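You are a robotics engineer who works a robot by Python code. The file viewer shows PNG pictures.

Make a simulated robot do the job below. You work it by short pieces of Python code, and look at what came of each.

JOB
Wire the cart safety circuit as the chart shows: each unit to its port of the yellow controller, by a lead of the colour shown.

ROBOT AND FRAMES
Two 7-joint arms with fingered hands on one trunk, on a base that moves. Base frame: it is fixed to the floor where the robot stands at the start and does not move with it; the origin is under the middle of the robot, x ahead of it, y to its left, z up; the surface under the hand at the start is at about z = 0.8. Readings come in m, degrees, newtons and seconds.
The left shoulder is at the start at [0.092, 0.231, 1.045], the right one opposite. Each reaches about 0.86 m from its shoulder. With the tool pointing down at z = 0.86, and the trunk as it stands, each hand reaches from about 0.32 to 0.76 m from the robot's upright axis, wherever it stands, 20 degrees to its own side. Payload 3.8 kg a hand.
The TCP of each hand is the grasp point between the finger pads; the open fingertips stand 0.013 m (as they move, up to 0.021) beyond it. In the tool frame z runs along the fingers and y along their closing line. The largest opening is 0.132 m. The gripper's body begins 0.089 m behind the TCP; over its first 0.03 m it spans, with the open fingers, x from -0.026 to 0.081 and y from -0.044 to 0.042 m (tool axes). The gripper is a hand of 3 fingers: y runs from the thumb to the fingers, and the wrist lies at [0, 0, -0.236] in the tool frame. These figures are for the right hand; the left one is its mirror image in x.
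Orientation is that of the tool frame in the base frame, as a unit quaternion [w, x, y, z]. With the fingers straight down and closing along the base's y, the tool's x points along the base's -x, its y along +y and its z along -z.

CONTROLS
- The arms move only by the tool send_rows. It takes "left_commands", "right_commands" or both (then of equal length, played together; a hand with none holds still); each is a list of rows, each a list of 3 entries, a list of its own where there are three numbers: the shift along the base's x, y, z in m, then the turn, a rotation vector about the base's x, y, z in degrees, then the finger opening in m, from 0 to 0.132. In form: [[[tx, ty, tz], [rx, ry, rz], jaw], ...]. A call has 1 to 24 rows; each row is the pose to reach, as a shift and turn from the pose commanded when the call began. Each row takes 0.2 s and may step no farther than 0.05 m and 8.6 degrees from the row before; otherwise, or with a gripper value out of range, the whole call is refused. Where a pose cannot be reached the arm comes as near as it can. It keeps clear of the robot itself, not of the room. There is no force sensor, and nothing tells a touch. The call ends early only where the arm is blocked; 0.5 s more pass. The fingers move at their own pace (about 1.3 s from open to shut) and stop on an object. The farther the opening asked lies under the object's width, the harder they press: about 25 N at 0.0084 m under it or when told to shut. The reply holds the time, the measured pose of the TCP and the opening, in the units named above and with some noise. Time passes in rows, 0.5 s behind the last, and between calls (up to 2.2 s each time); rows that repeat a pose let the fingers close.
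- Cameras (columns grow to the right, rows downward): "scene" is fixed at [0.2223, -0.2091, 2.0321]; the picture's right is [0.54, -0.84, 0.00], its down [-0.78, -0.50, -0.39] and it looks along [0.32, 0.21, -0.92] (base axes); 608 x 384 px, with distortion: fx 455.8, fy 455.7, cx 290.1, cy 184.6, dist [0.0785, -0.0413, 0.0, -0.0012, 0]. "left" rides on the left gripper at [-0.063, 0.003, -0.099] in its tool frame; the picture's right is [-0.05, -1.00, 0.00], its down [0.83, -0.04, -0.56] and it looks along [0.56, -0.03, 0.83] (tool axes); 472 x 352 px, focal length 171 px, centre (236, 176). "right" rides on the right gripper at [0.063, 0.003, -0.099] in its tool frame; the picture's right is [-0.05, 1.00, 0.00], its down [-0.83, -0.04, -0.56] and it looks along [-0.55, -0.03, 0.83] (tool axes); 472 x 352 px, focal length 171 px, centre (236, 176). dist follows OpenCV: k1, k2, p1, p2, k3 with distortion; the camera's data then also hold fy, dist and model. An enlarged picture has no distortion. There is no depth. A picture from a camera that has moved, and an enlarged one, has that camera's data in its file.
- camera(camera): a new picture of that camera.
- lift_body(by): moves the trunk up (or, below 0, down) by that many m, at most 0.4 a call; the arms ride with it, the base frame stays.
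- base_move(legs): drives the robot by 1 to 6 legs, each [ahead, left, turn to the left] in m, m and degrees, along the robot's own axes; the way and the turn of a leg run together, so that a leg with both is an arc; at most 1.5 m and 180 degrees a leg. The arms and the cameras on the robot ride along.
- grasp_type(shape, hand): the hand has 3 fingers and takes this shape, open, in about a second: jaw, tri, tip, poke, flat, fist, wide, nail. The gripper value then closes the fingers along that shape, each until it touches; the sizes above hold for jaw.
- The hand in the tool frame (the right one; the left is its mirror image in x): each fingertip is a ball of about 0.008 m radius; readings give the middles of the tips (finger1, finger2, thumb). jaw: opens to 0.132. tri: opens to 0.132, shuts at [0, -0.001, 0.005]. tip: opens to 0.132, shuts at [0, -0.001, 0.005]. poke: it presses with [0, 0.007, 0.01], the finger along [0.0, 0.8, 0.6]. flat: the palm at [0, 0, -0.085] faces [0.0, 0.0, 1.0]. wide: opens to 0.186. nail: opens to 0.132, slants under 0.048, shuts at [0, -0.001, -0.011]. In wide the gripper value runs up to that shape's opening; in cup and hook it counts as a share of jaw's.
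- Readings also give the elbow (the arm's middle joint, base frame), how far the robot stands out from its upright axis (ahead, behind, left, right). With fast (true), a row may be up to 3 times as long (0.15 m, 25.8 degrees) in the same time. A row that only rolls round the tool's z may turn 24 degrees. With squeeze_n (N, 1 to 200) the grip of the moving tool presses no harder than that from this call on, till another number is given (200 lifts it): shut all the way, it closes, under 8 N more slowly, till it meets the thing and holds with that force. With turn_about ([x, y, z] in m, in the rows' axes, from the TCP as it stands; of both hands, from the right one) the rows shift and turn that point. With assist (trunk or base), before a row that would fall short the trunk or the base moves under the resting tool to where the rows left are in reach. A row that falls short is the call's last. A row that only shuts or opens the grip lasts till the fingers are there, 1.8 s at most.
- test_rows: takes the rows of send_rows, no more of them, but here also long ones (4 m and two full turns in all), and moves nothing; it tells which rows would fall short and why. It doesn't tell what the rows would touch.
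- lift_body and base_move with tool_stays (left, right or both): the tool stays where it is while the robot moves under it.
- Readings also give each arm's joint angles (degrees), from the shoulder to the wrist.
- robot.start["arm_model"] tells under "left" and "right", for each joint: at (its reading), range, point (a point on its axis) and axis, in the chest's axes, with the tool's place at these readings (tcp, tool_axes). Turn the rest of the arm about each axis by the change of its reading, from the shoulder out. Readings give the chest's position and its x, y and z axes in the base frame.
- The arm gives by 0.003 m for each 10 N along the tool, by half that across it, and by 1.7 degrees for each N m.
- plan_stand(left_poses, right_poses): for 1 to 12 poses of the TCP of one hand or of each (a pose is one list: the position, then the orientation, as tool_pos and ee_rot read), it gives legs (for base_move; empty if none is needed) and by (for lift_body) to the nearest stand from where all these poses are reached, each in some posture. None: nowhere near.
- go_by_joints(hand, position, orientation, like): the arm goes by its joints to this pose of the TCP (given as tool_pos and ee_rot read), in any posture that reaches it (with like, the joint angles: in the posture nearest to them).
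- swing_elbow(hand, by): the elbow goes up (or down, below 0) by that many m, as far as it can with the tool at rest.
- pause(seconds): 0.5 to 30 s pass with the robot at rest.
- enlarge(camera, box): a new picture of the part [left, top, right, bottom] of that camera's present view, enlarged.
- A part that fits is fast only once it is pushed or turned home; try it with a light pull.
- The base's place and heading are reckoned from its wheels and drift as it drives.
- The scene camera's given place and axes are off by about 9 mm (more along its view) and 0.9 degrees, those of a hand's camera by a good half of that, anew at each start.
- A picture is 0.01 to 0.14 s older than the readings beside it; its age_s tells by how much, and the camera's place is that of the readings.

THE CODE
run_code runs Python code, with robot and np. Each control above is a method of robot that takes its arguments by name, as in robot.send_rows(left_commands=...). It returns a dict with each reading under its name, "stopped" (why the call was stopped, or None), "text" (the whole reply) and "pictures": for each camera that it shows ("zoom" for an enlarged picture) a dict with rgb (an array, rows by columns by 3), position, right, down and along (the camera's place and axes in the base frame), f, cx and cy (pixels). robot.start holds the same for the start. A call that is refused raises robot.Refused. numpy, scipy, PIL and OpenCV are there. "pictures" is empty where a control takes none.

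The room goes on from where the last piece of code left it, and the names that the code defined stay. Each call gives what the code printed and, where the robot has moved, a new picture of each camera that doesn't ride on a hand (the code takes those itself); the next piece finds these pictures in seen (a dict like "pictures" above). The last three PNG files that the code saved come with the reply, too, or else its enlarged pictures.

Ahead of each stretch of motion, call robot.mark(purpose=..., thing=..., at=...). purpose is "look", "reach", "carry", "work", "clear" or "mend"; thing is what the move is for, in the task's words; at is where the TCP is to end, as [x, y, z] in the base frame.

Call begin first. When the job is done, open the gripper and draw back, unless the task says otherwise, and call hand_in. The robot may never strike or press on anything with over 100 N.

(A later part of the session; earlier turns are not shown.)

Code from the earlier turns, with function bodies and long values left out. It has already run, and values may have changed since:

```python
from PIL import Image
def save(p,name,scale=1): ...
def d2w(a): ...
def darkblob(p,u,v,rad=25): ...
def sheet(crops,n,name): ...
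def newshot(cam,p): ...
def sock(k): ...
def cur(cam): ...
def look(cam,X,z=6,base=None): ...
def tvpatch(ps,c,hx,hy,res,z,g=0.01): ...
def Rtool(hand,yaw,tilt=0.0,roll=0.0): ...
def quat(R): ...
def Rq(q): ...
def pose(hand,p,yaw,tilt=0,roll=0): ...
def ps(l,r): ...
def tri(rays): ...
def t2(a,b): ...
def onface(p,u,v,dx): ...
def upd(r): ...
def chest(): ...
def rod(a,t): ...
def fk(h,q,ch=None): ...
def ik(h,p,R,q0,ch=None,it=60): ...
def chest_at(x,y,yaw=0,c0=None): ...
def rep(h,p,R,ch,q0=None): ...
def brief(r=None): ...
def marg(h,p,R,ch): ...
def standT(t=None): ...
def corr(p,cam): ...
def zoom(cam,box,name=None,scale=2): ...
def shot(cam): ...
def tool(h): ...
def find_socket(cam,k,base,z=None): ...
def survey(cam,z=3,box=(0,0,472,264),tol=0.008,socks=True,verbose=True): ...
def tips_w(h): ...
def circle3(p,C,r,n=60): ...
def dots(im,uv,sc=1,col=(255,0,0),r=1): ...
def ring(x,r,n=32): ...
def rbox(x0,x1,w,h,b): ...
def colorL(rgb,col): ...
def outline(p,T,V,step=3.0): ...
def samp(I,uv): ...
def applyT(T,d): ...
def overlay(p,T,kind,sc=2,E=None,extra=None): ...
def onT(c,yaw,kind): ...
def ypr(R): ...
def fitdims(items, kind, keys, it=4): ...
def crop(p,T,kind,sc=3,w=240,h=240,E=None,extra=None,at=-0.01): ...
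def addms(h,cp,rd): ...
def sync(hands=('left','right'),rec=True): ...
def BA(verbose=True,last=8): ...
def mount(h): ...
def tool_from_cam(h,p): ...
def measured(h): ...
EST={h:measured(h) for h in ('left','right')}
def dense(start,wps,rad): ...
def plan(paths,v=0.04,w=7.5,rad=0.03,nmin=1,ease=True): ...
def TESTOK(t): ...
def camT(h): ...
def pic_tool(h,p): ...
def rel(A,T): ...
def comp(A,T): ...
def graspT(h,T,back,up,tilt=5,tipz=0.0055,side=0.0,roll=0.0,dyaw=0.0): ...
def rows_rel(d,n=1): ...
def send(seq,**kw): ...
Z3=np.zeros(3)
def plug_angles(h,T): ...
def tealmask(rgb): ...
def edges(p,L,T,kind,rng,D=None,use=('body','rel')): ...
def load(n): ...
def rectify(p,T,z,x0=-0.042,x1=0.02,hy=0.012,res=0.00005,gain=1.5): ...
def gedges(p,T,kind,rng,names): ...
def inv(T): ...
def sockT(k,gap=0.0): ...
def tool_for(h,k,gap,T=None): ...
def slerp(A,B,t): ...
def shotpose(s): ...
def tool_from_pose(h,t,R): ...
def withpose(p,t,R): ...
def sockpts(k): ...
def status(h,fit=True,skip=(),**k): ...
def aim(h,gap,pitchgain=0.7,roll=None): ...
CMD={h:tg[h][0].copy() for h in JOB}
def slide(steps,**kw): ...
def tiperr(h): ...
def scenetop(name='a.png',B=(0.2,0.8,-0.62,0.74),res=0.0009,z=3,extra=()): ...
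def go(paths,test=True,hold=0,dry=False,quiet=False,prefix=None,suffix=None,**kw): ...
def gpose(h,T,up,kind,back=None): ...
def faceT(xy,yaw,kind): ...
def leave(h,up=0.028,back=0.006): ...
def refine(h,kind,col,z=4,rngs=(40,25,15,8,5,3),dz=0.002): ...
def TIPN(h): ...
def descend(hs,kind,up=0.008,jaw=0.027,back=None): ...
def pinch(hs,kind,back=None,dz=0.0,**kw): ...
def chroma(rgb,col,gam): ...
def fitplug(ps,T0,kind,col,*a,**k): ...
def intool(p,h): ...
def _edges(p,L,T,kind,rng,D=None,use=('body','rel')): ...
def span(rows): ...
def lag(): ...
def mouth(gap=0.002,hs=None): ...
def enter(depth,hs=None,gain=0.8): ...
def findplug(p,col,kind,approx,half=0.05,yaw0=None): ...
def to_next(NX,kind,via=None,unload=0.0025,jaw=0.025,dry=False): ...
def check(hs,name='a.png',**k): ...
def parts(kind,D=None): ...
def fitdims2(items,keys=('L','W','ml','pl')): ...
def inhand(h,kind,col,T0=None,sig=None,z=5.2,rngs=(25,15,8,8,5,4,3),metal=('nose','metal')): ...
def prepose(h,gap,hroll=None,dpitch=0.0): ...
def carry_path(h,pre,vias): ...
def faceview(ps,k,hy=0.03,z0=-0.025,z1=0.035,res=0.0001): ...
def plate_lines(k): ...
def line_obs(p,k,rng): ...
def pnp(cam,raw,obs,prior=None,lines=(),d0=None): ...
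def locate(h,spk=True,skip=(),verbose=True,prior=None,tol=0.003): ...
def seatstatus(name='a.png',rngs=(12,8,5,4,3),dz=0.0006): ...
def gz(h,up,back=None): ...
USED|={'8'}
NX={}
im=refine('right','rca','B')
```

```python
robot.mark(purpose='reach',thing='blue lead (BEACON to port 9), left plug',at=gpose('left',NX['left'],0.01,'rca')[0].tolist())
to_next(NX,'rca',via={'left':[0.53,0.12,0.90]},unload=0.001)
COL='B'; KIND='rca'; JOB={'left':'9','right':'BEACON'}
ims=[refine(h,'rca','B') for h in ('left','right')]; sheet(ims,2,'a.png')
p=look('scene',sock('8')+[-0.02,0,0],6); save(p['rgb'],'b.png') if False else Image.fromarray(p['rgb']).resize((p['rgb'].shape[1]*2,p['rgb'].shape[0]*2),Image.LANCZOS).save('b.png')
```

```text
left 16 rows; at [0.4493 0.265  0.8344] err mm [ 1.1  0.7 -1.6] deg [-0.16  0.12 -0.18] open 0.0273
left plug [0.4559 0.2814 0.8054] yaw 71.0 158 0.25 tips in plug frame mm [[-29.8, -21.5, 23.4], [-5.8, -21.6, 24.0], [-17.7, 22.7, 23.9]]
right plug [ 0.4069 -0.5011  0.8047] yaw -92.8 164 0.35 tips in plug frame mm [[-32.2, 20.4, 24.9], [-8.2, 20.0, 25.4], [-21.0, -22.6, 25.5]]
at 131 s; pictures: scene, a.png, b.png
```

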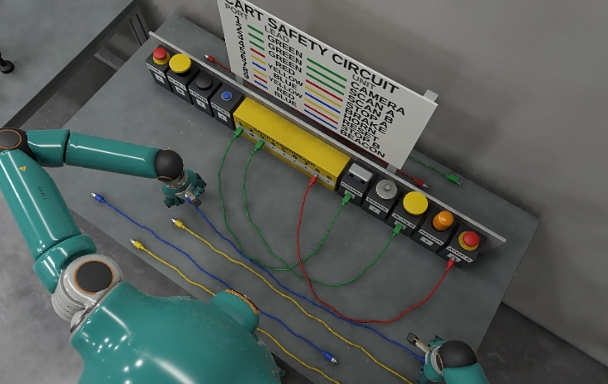

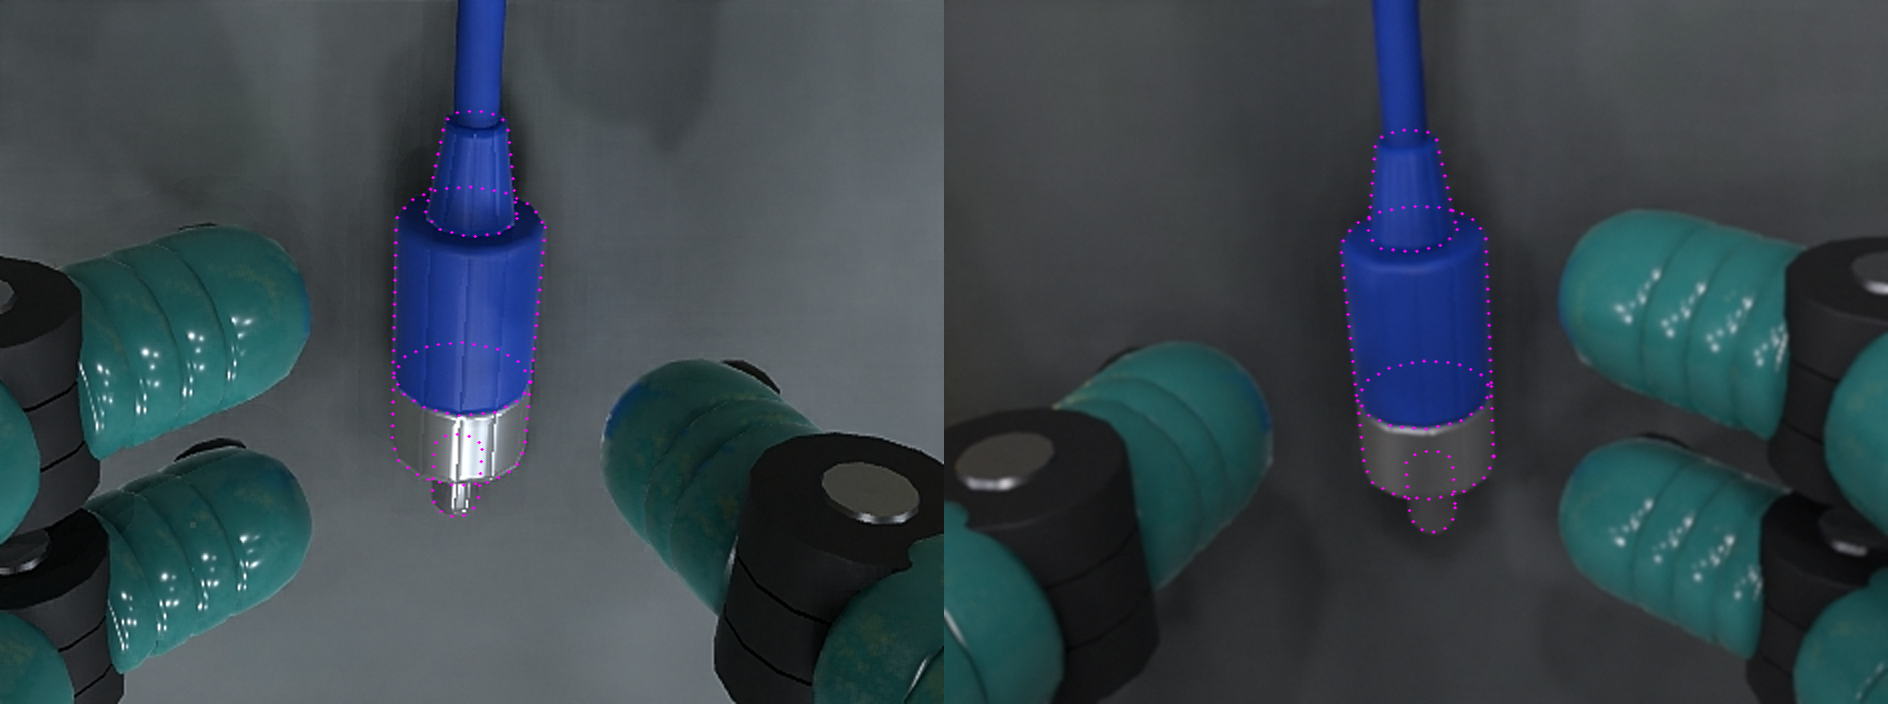

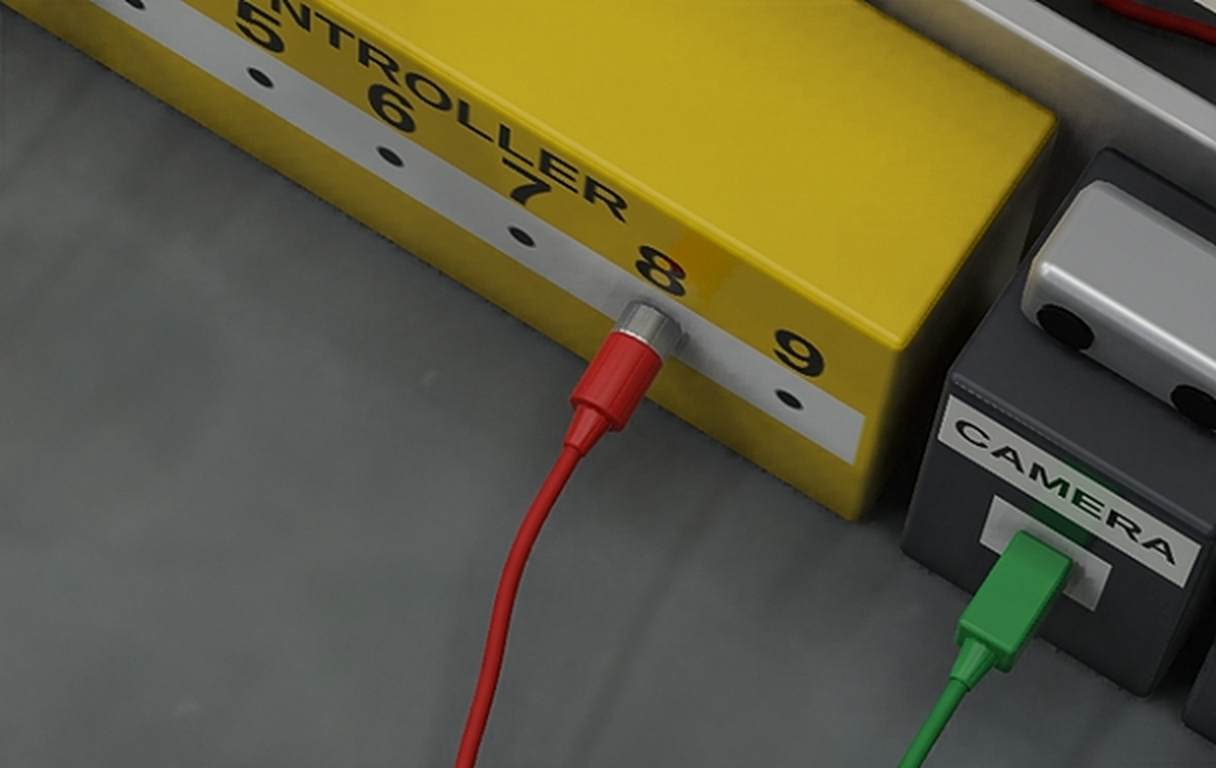

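```python
descend(['left','right'],'rca',up=0.009)
ims=[refine(h,'rca','B') for h in ('left','right')]; sheet(ims,2,'a.png')
```

```text
left 4 rows; at [0.4488 0.2639 0.8139] err mm [-0.6  1.   1.4] deg [ 0.1  -0.25  0.28] open 0.0278
right 4 rows; at [ 0.408  -0.481   0.8152] err mm [0.2 0.5 3.4] deg [ 0.32  0.28 -0.09] open 0.0266
left plug [0.4553 0.2826 0.8048] yaw 71.2 167 0.28 tips in plug frame mm [[-31.7, -22.2, 3.6], [-7.7, -22.1, 4.3], [-19.9, 22.7, 4.0]]
right plug [ 0.4071 -0.4999  0.8051] yaw -92.9 181 0.32 tips in plug frame mm [[-30.4, 21.2, 3.9], [-6.4, 21.1, 4.4], [-18.5, -22.5, 4.6]]
at 132 s; pictures: scene, a.png
```

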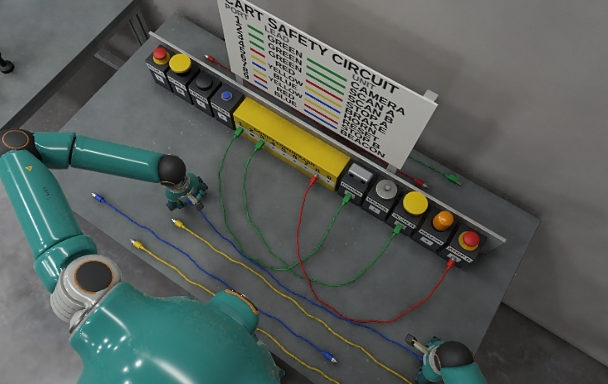

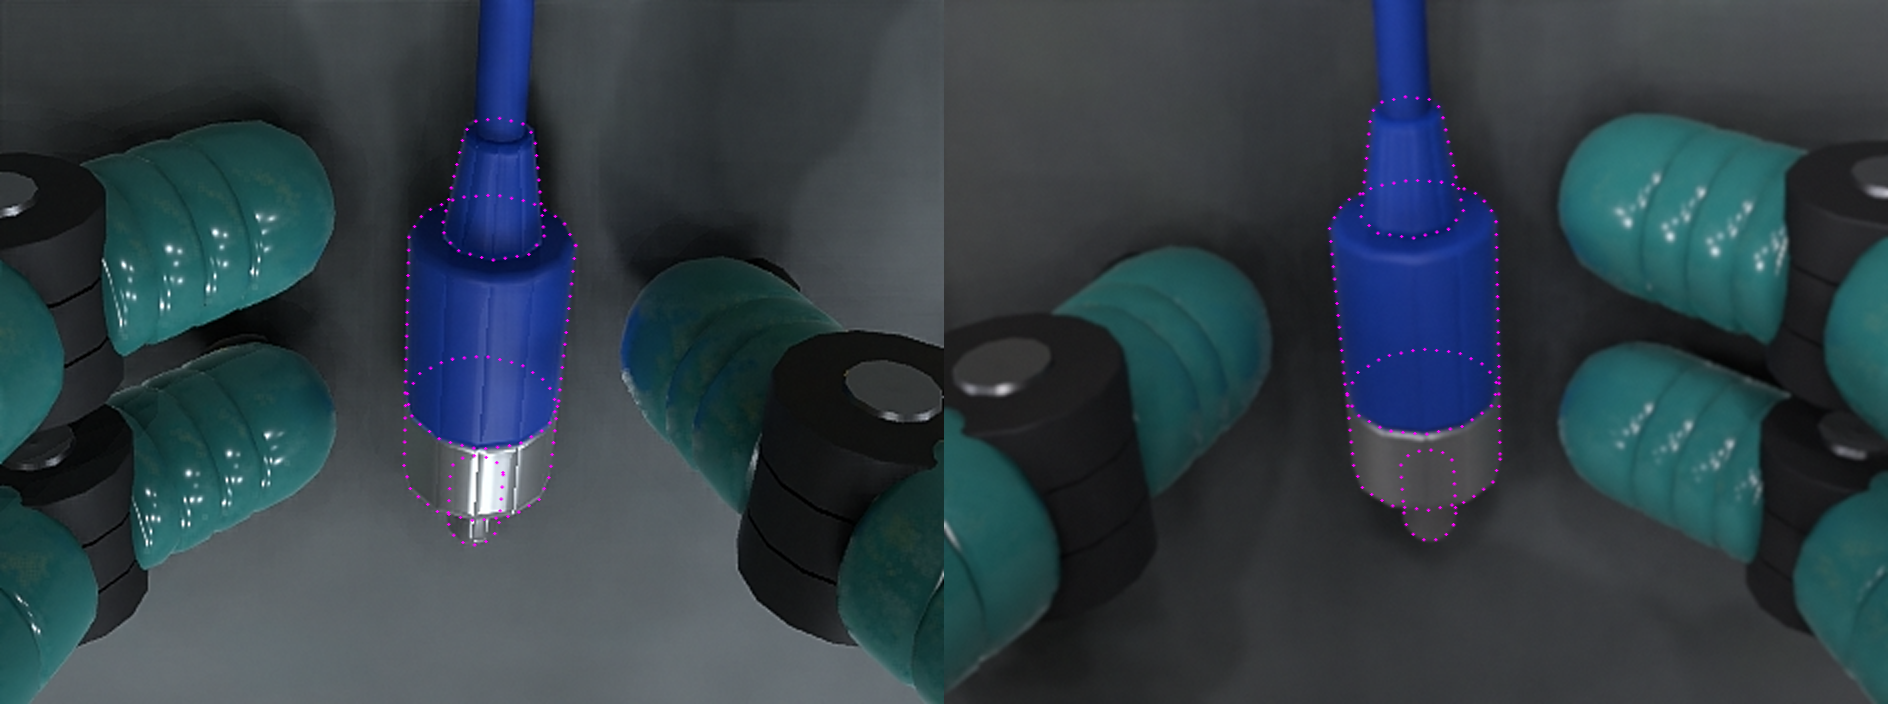

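```python
ims=pinch(['left','right'],'rca',squeeze_n=10); sheet(ims,2,'a.png')
```

```text
left correction [-0.  0.  0.]
right correction [0.2 0.9 0. ]
left at [0.4489 0.2637 0.8135] err mm [-0.   0.2 -0.4] deg [-0.05  0.    0.04] open 0.0172 [[-0.0119, 0.0141, 0.0031], [0.0126, 0.0132, 0.004], [-0.0002, -0.0132, 0.0026]]
right at [ 0.4101 -0.4808  0.8142] err mm [ 2.2 -0.5 -0.3] deg [-0.04 -0.4   0.15] open 0.0165 [[0.012, 0.0138, 0.0042], [-0.0122, 0.0133, 0.0038], [0.0002, -0.0137, 0.0014]]
left in hand [19.9  0.4 -6.6] [2.7 0.8 3.9] 145 0.23 tips [[-32.1, -12.8, 3.9], [-7.6, -13.0, 4.8], [-19.2, 14.0, 3.4]]
right in hand [19.4 -0.1 -7.3] [-1.3  3.2 -5.7] 163 0.3 tips [[-31.1, 12.7, 5.1], [-6.9, 12.7, 6.3], [-18.8, -14.7, 5.5]]
at 133 s; pictures: scene, a.png
```

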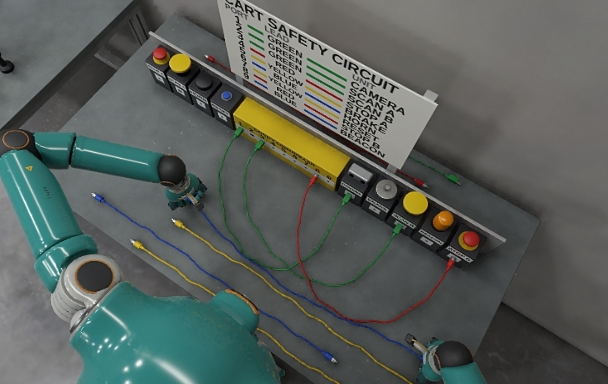

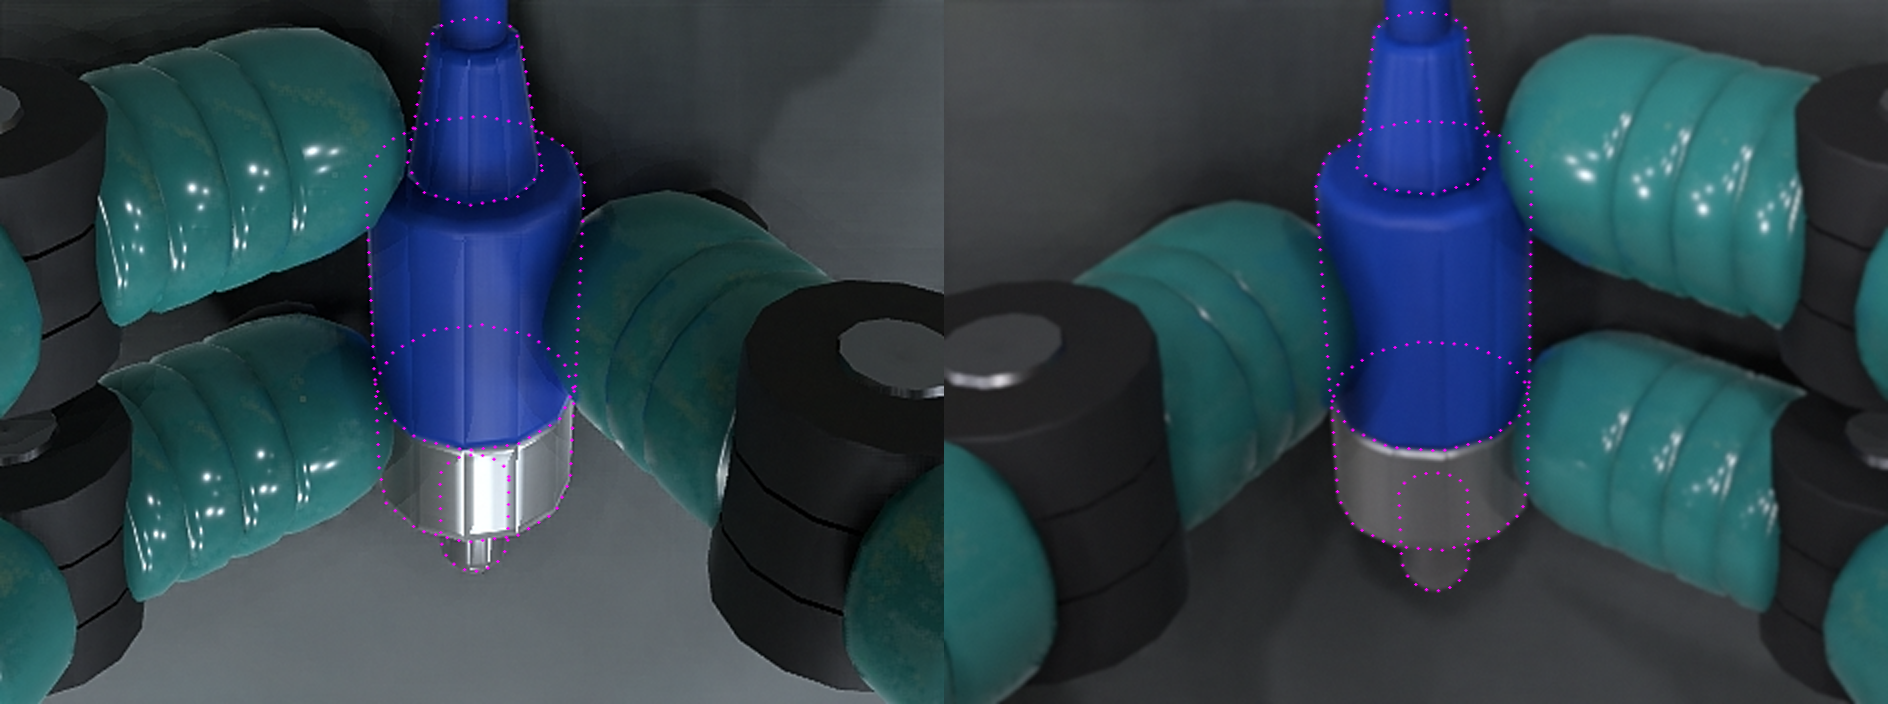

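```python
for h in JOB: EST[h]=(CMD[h].copy(),EST[h][1])
pre={h:prepose(h,0.008) for h in JOB}
robot.mark(purpose='carry',thing='blue lead to port 9 and BEACON',at=pre['left'][0].tolist())
P={h:[(EST[h][0]+[0,0,0.012],EST[h][1],0),(EST[h][0]+[0.004,-0.012*s,0.04],slerp(EST[h][1],pre[h][1],0.04),0)] for h,s in (('left',1),('right',-1))}
go(P,v=0.012,rad=0.008,prefix={h:[(Z3,0.0)] for h in JOB},squeeze_n=10,test=False)
check(['left','right'])
```

```text
left 7 rows; at [0.4536 0.2522 0.8542] err mm [0.2 1.3 1.6] deg [ 0.08 -0.13  0.3 ] open 0.0144
right 7 rows; at [ 0.4138 -0.4679  0.8529] err mm [1.9 0.7 1.2] deg [-0.11 -0.42  0.03] open 0.0153
left in hand [21.2  0.6 -8.6] [3.3 1.6 7.1] 151 0.28 open 0.0144 tips [[-33.4, -12.1, 7.0], [-8.9, -12.4, 6.1], [-18.9, 14.3, 5.1]]
right in hand [20.  -0.5 -8. ] [-1.6  5.8 -7.6] 168 0.27 open 0.0153 tips [[-31.0, 11.6, 6.7], [-7.3, 12.7, 7.8], [-18.8, -15.6, 5.3]]
at 135 s; pictures: scene, a.png
```

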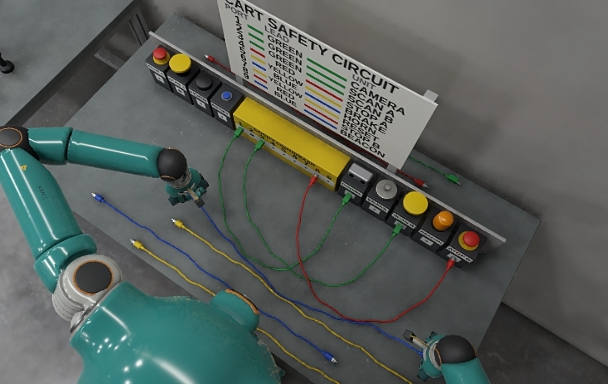

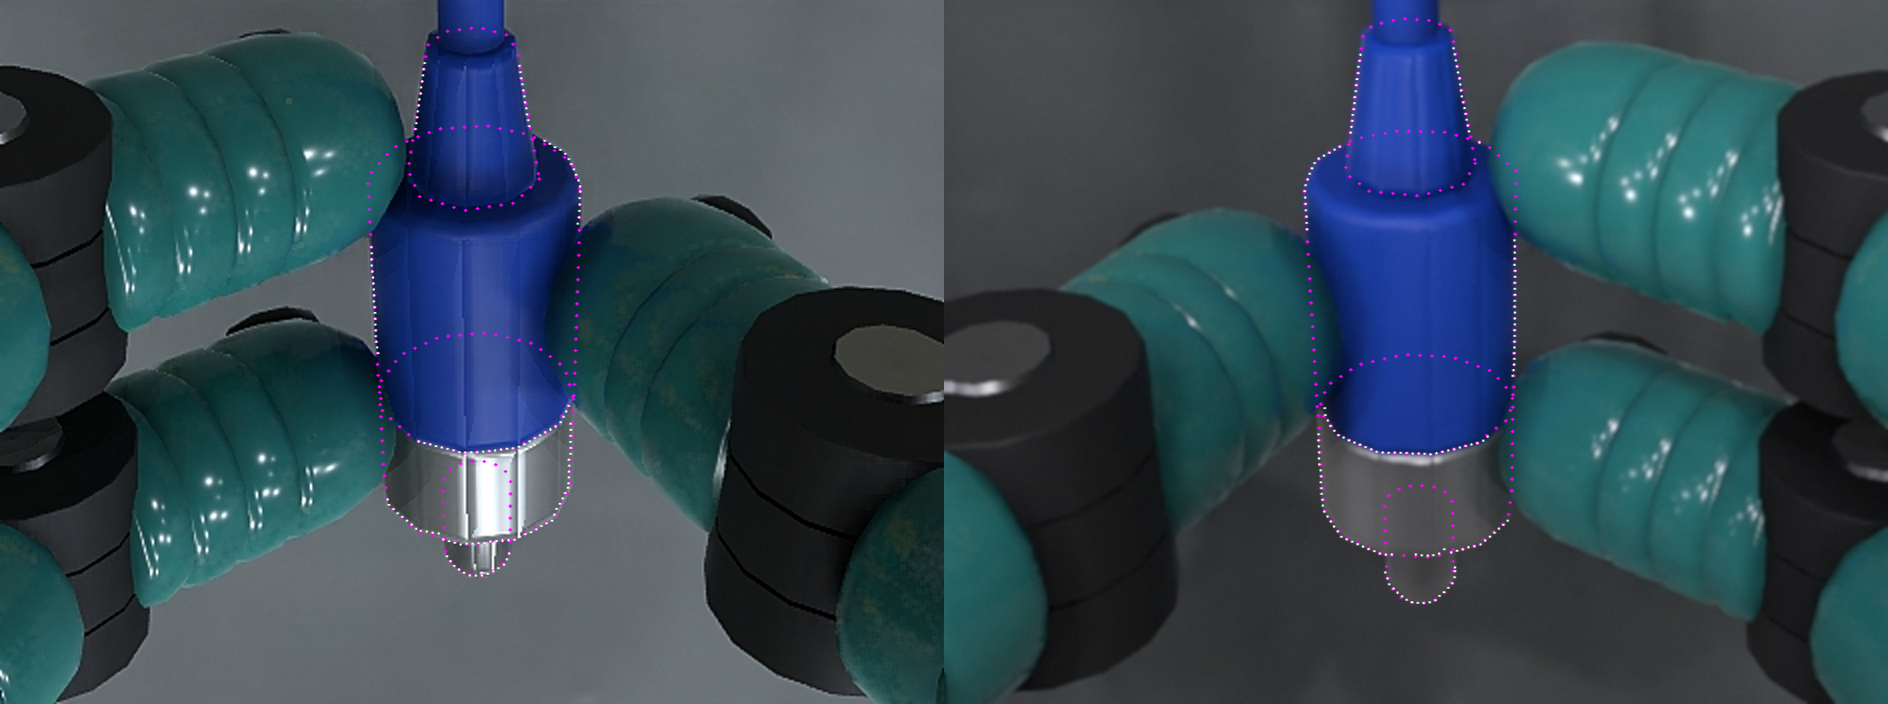

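```python
pre={h:prepose(h,0.008) for h in JOB}
for h in JOB: print(h,pre[h][0],ypr(pre[h][1]))
P={'left':carry_path('left',pre['left'],[(0.465,0.20,0.90,0.12),(0.50,0.06,0.925,0.45),(0.55,-0.025,0.905,0.8)]),
   'right':carry_path('right',pre['right'],[(0.43,-0.45,0.90,0.12),(0.48,-0.40,0.925,0.45),(0.545,-0.36,0.905,0.8)])}
rows=go(P,v=0.028,rad=0.03,dry=True); span(rows)
```

```text
left [ 0.6442 -0.0431  0.86  ] [ -5.5637   3.1031 176.8827]
right [ 0.6325 -0.3478  0.86  ] [179.0811  -0.9214 176.8845]
18 rows; test: every row is in reach
left fingertips at the last pose, as now bent (base frame): [[0.63, -0.055, 0.857], [0.654, -0.056, 0.857], [0.644, -0.029, 0.857]]
right fingertips at the last pose, as now bent (base frame): [[0.622, -0.333, 0.856], [0.646, -0.334, 0.857], [0.634, -0.36, 0.857]]
span [0.71 0.69 0.66 0.63 0.59 0.55 0.52 0.48 0.45 0.42 0.39 0.36 0.33 0.32 0.31 0.31 0.3  0.3 ]
at 135 s; pictures: scene
```

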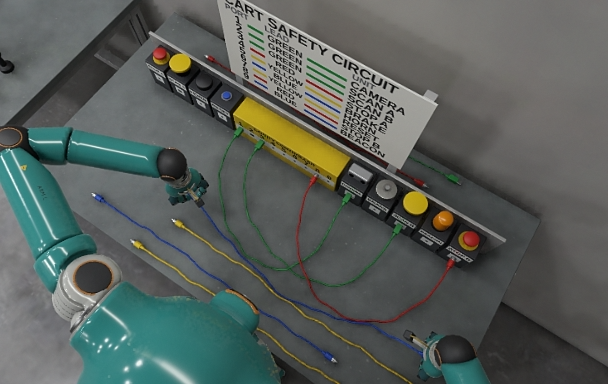

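```python
go(P,v=0.028,rad=0.03,test=False)
sheet([status(h) for h in JOB],2,'a.png'); lag()
```

```text
left 18 rows; at [ 0.6426 -0.0422  0.8609] err mm [-1.6  0.9  0.9] deg [-0.07  0.   -0.12] open 0.0125
right 18 rows; at [ 0.6321 -0.3485  0.8604] err mm [-0.4 -0.7  0.4] deg [ 0.39 -0.26  0.36] open 0.0145
left located by 4 5 6 9 BRAKE ...... med 0.9 lines 17 1.13 d mm [0.11 0.14 0.02] sd [0.12 0.15 0.1 ]
   in hand [21.2  2.3 -8.3] [8.7 3.8 8.6] 141 0.27
   face [-18.81   2.22   0.49] TIP [-9.7   3.08  0.7 ] angles [5.4 1.3 5.6]
right located by BRAKE BEACON ...... med 0.5 lines 28 0.31 d mm [ 0.48  0.59 -0.42] sd [0.17 0.15 0.11]
   in hand [20.2 -0.5 -8.9] [-1.6  3.9 -9.7] 159 0.33
   face [-17.19  -0.24  -0.6 ] TIP [-8.04 -0.18 -0.62] angles [ 0.4 -0.1 -6.5]
left located - commanded [-1.76  0.58  0.31]
right located - commanded [-0.19 -0.4   0.32]
at 139 s; pictures: scene, a.png
```

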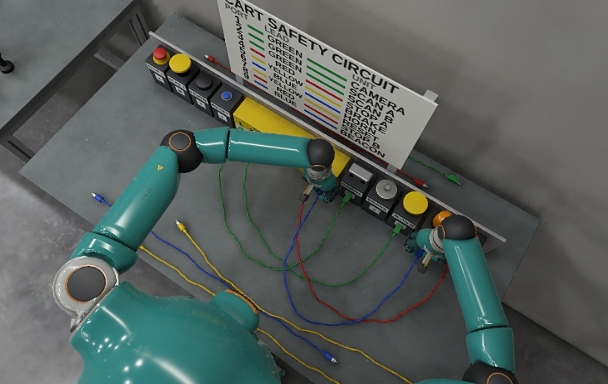

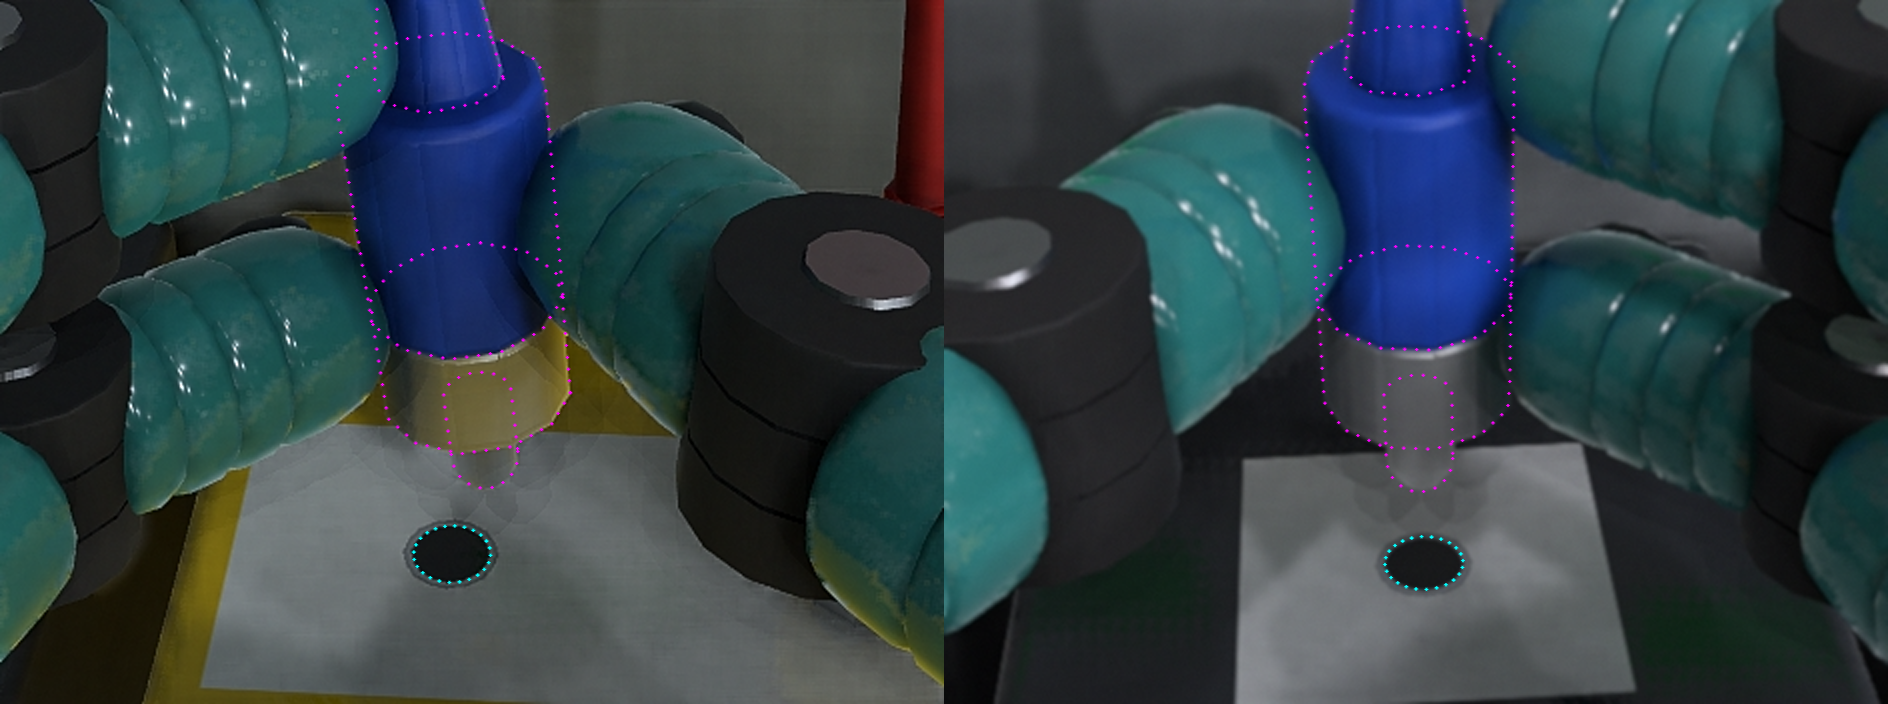

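```python
def mouth2(gap=0.0015,hs=None,hroll=None):
    P={}
    for h in hs or JOB:
        a=prepose(h,gap+0.003,hroll); b=prepose(h,gap,hroll); P[h]=[(a[0],a[1],0),(b[0],b[1],0)]
    return go(P,v=0.004,nmin=3,rad=0.002,test=False)
robot.mark(purpose='work',thing='blue plugs into port 9 and BEACON',at=(EST['left'][0]+[0.018,0,0]).tolist())
mouth2()
sheet([status(h) for h in JOB],2,'a.png'); lag()
```

```text
left 5 rows; at [ 0.6514 -0.0444  0.8607] err mm [ 0.7 -1.4  0.6] deg [ 0.31 -0.19 -0.12] open 0.0125
right 5 rows; at [ 0.64   -0.3473  0.8616] err mm [1.2 0.7 0.9] deg [ 0.04 -0.22 -0.03] open 0.0145
left located by 5 6 BRAKE ..... med 0.6 lines 16 0.92 d mm [-0.04  0.04  0.04] sd [0.12 0.22 0.09]
   in hand [21.2  2.3 -8.2] [8.8 4.4 8.4] 140 0.2
   face [-10.28  -0.65   0.73] TIP [-1.13 -0.64  0.96] angles [0.1 1.4 5.7]
right located by BRAKE .... med 0.3 lines 31 0.27 d mm [0.71 0.5  0.2 ] sd [0.19 0.17 0.15]
   in hand [20.1 -0.5 -9. ] [-1.5  3.6 -8.8] 160 0.27
   face [-9.71  0.69  0.8 ] TIP [-0.56  0.71  0.89] angles [ 0.1  0.6 -5.8]
left located - commanded [ 0.31 -0.69  0.57]
right located - commanded [0.99 0.65 0.78]
at 140 s; pictures: scene, a.png
```

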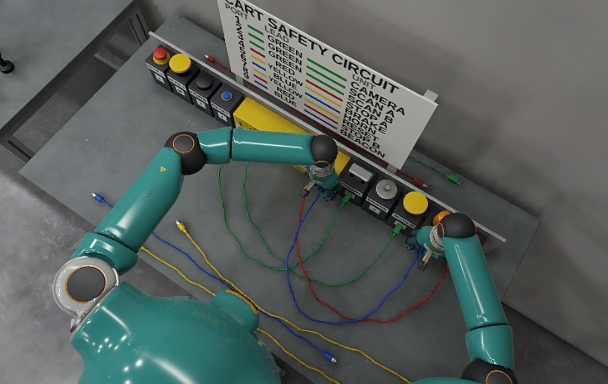

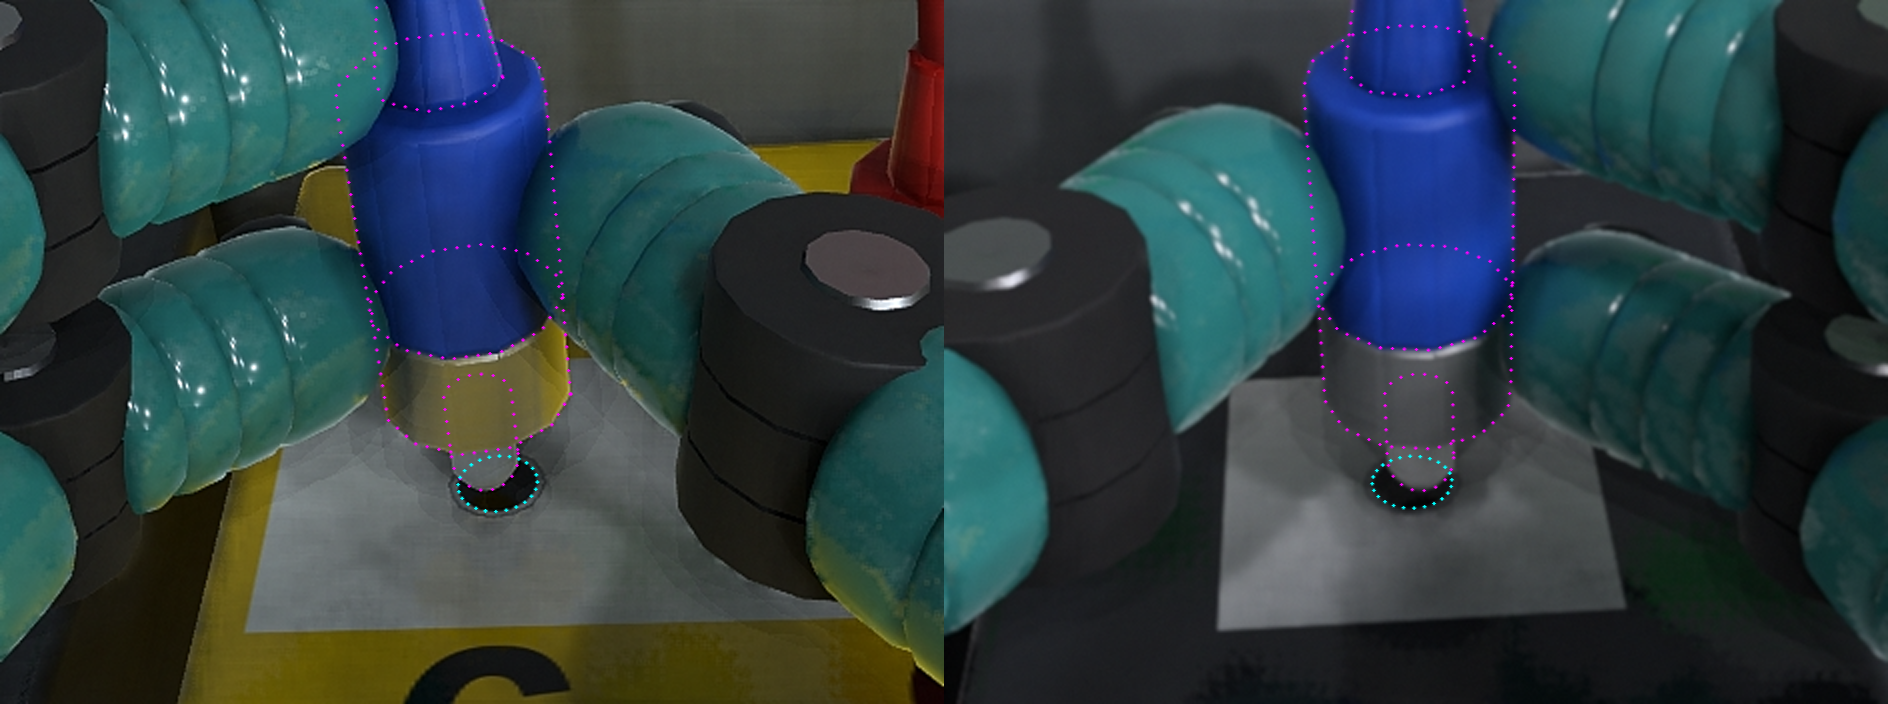

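```python
enter(0.0045,gain=0.8)
seatstatus()
```

```text
left at [ 0.6564 -0.0428  0.8598] err mm [-0.2  0.7 -0.1] deg [ 0.01  0.09 -0.12] open 0.0126 [[-0.0127, 0.0126, 0.0054], [0.0113, 0.0118, 0.0044], [0.0011, -0.0131, 0.0024]]
right at [ 0.6438 -0.3481  0.8606] err mm [-0.9  0.1 -0.2] deg [ 0.05  0.06 -0.15] open 0.0149 [[0.012, 0.0135, 0.0035], [-0.0115, 0.0133, 0.0052], [0.0001, -0.0147, 0.0026]]
left located by 5 6 7 BRAKE ..... med 0.5 lines 13 0.97 d mm [-0.96  0.27  0.82] sd [0.12 0.18 0.09]
   in hand [20.9  2.  -8.7] [8.  4.3 8.8] 117 0.24
   face [-6.65  0.13 -0.09] TIP [2.5  0.02 0.1 ] angles [-0.7  1.2  6. ]
   DEPTH INDEX -6.73
right located by BRAKE .... med 0.6 lines 24 0.16 d mm [-0.15 -0.34  0.71] sd [0.19 0.17 0.16]
   in hand [19.6 -0.5 -9.3] [-1.5  3.6 -9.5] 136 0.25
   face [-6.58 -0.05 -0.35] TIP [ 2.58 -0.04 -0.26] angles [ 0.   0.5 -6.5]
   DEPTH INDEX -6.87
left located - commanded [-1.3  -0.05  1.08]
right located - commanded [-0.4   0.48  0.64]
at 141 s; pictures: scene, a.png
```

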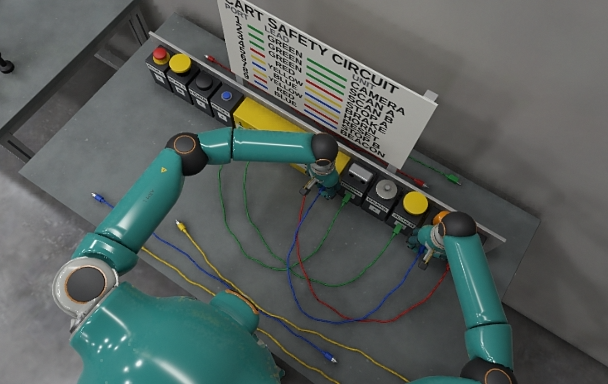

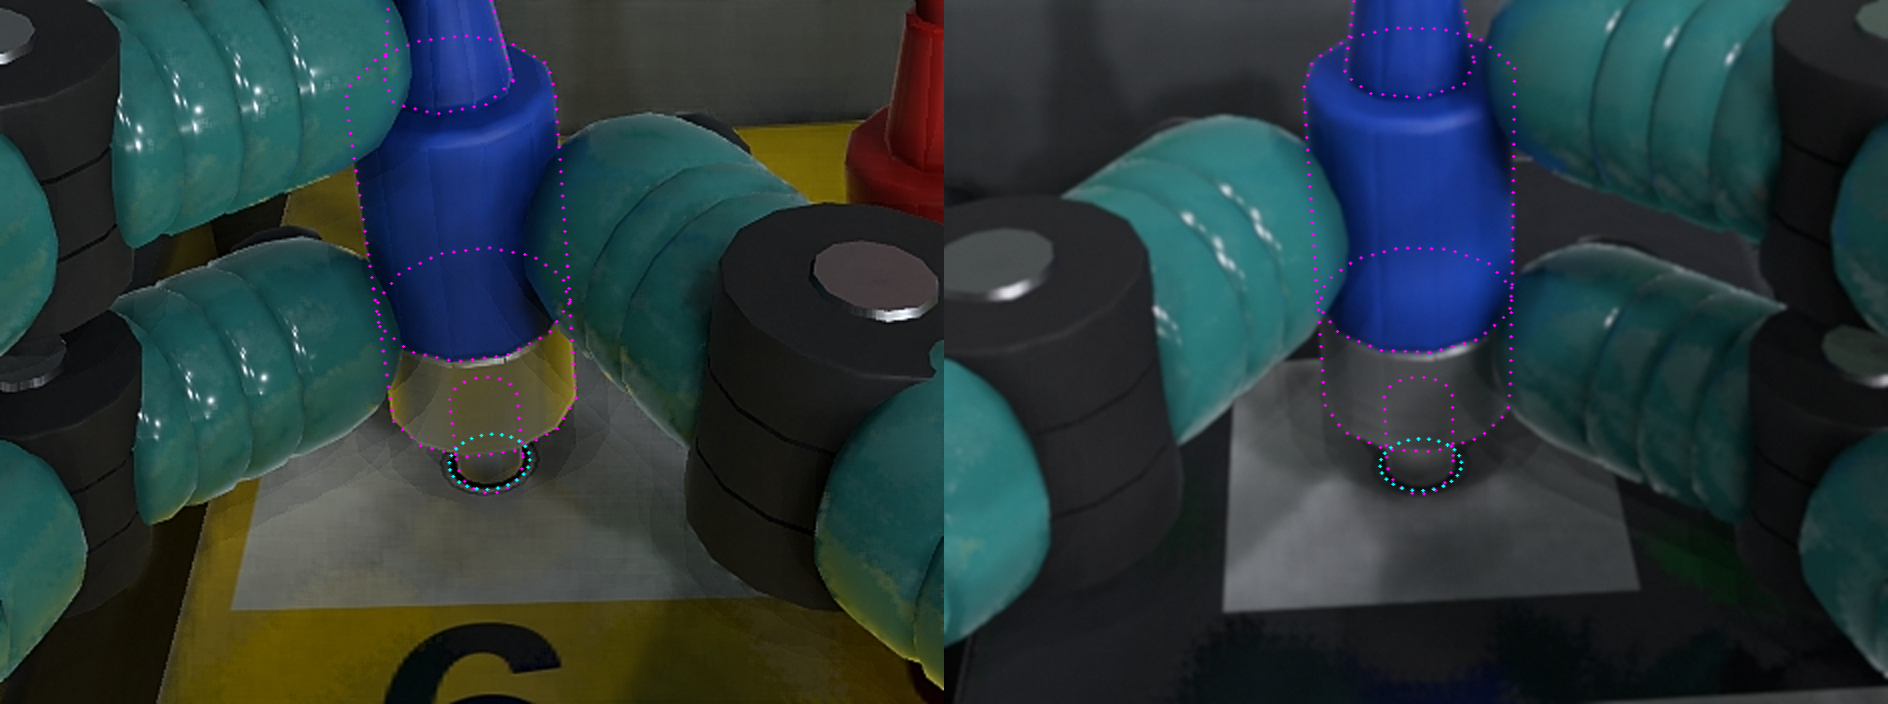

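```python
s=[(0,0,0),(0.001,0,0),(0.0035,0,0.0002),(0.006,0,0.0003),(0.009,0,0.0003),(0.0115,0,0.0003)]
slide({h:s for h in JOB},squeeze_n=25)
seatstatus()
```

```text
left at [ 0.6662 -0.0435  0.8612] err mm [-0.4 -0.3  0.5] deg [ 0.04 -0.13 -0.14] open 0.0001 [[-0.0121, 0.004, 0.004], [0.0123, 0.0058, 0.0039], [0.0006, -0.0029, 0.0024]]
right at [ 0.652  -0.3481  0.8609] err mm [-2.9  0.7 -0. ] deg [-0.08  0.33  0.16] open 0.0138 [[0.0127, 0.0125, 0.0039], [-0.0126, 0.0119, 0.0044], [0.0005, -0.0115, 0.0019]]
left located by 5 6 7 BRAKE ..... med 0.3 lines 3 1.07 d mm [-0.41 -0.42  0.08] sd [0.11 0.17 0.08]
   in hand [25.3 -0.3 -8.7] [5.2 3.8 9. ] 28 0.52
   face [ 7.94 -3.49  0.76] TIP [17.07 -4.08  0.92] angles [-3.7  1.   6. ]
   DEPTH INDEX 8.58
right located by BRAKE .... med 0.4 lines 15 0.26 d mm [-0.07 -0.03 -1.02] sd [0.19 0.2  0.16]
   in hand [19.3 -0.5 -9.3] [-3.1  3.9 -9.5] 115 0.24
   face [ 1.03  0.14 -0.23] TIP [10.18 -0.08 -0.18] angles [-1.4  0.4 -6.8]
   DEPTH INDEX 0.83
left located - commanded [-2.19 -0.7   1.61]
right located - commanded [-3.92  0.64  0.56]
at 143 s; pictures: scene, a.png
```

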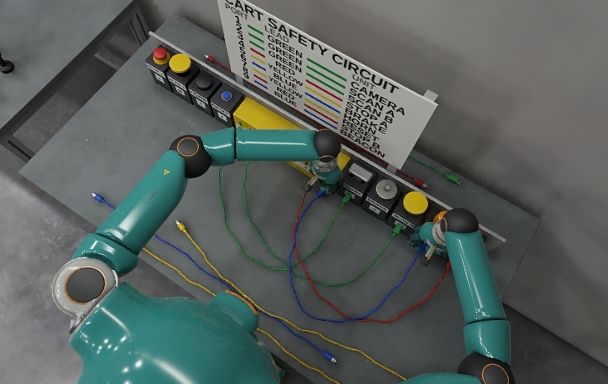

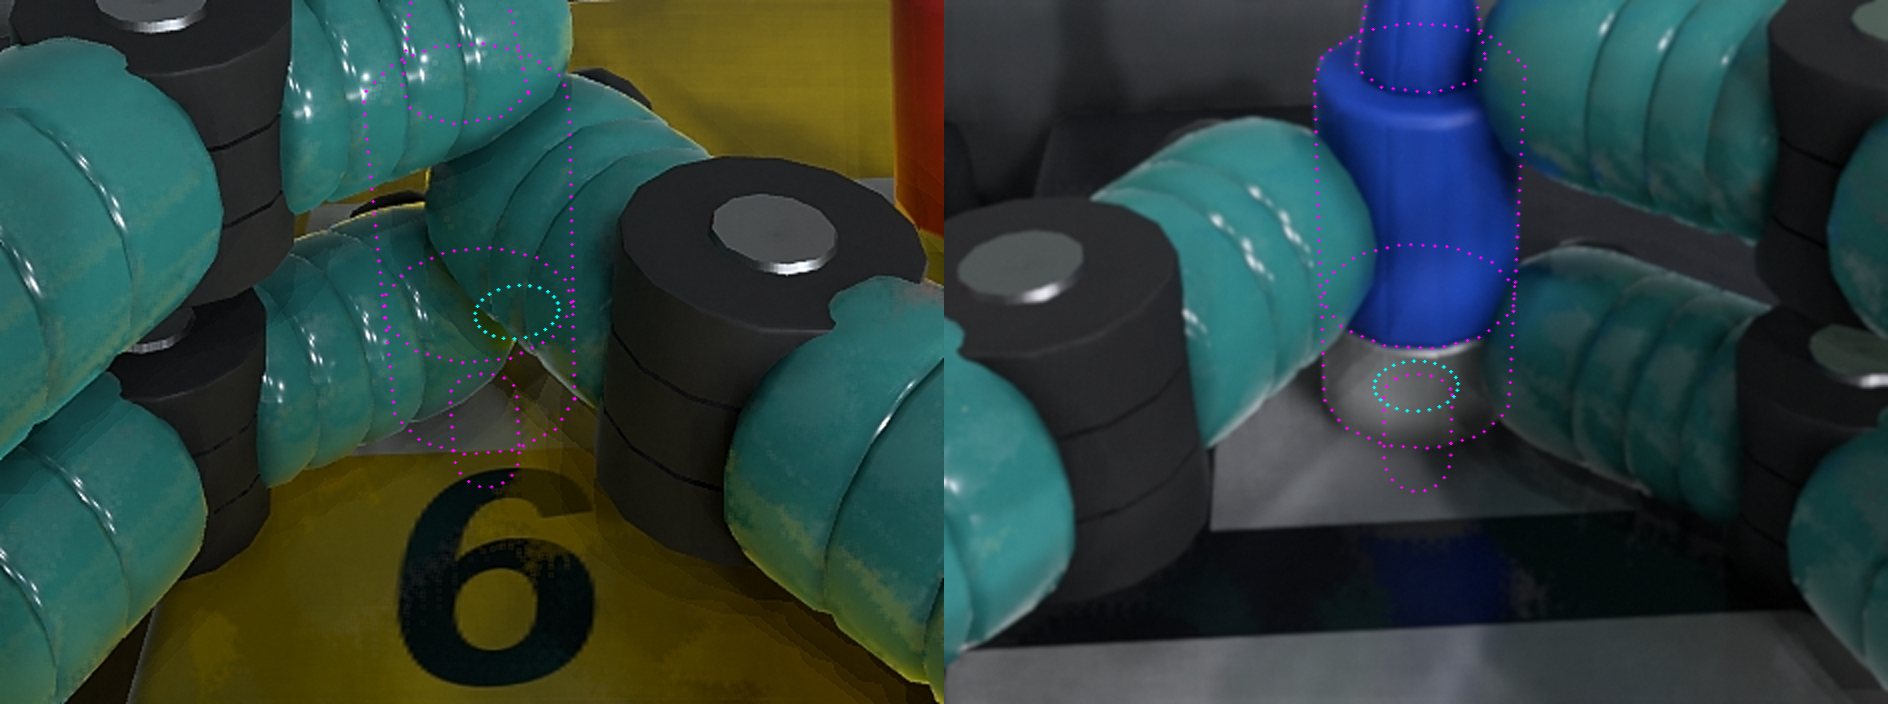

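```python
def big(p,name,k=2): Image.fromarray(p['rgb']).resize((p['rgb'].shape[1]*k,p['rgb'].shape[0]*k),Image.LANCZOS).save(name)
big(look('scene',sock('9')+[-0.05,0,-0.03],6),'a.png')
big(shot('left'),'b.png'); big(shot('right'),'c.png')
```

```text
at 143 s; pictures: a.png, b.png, c.png
```

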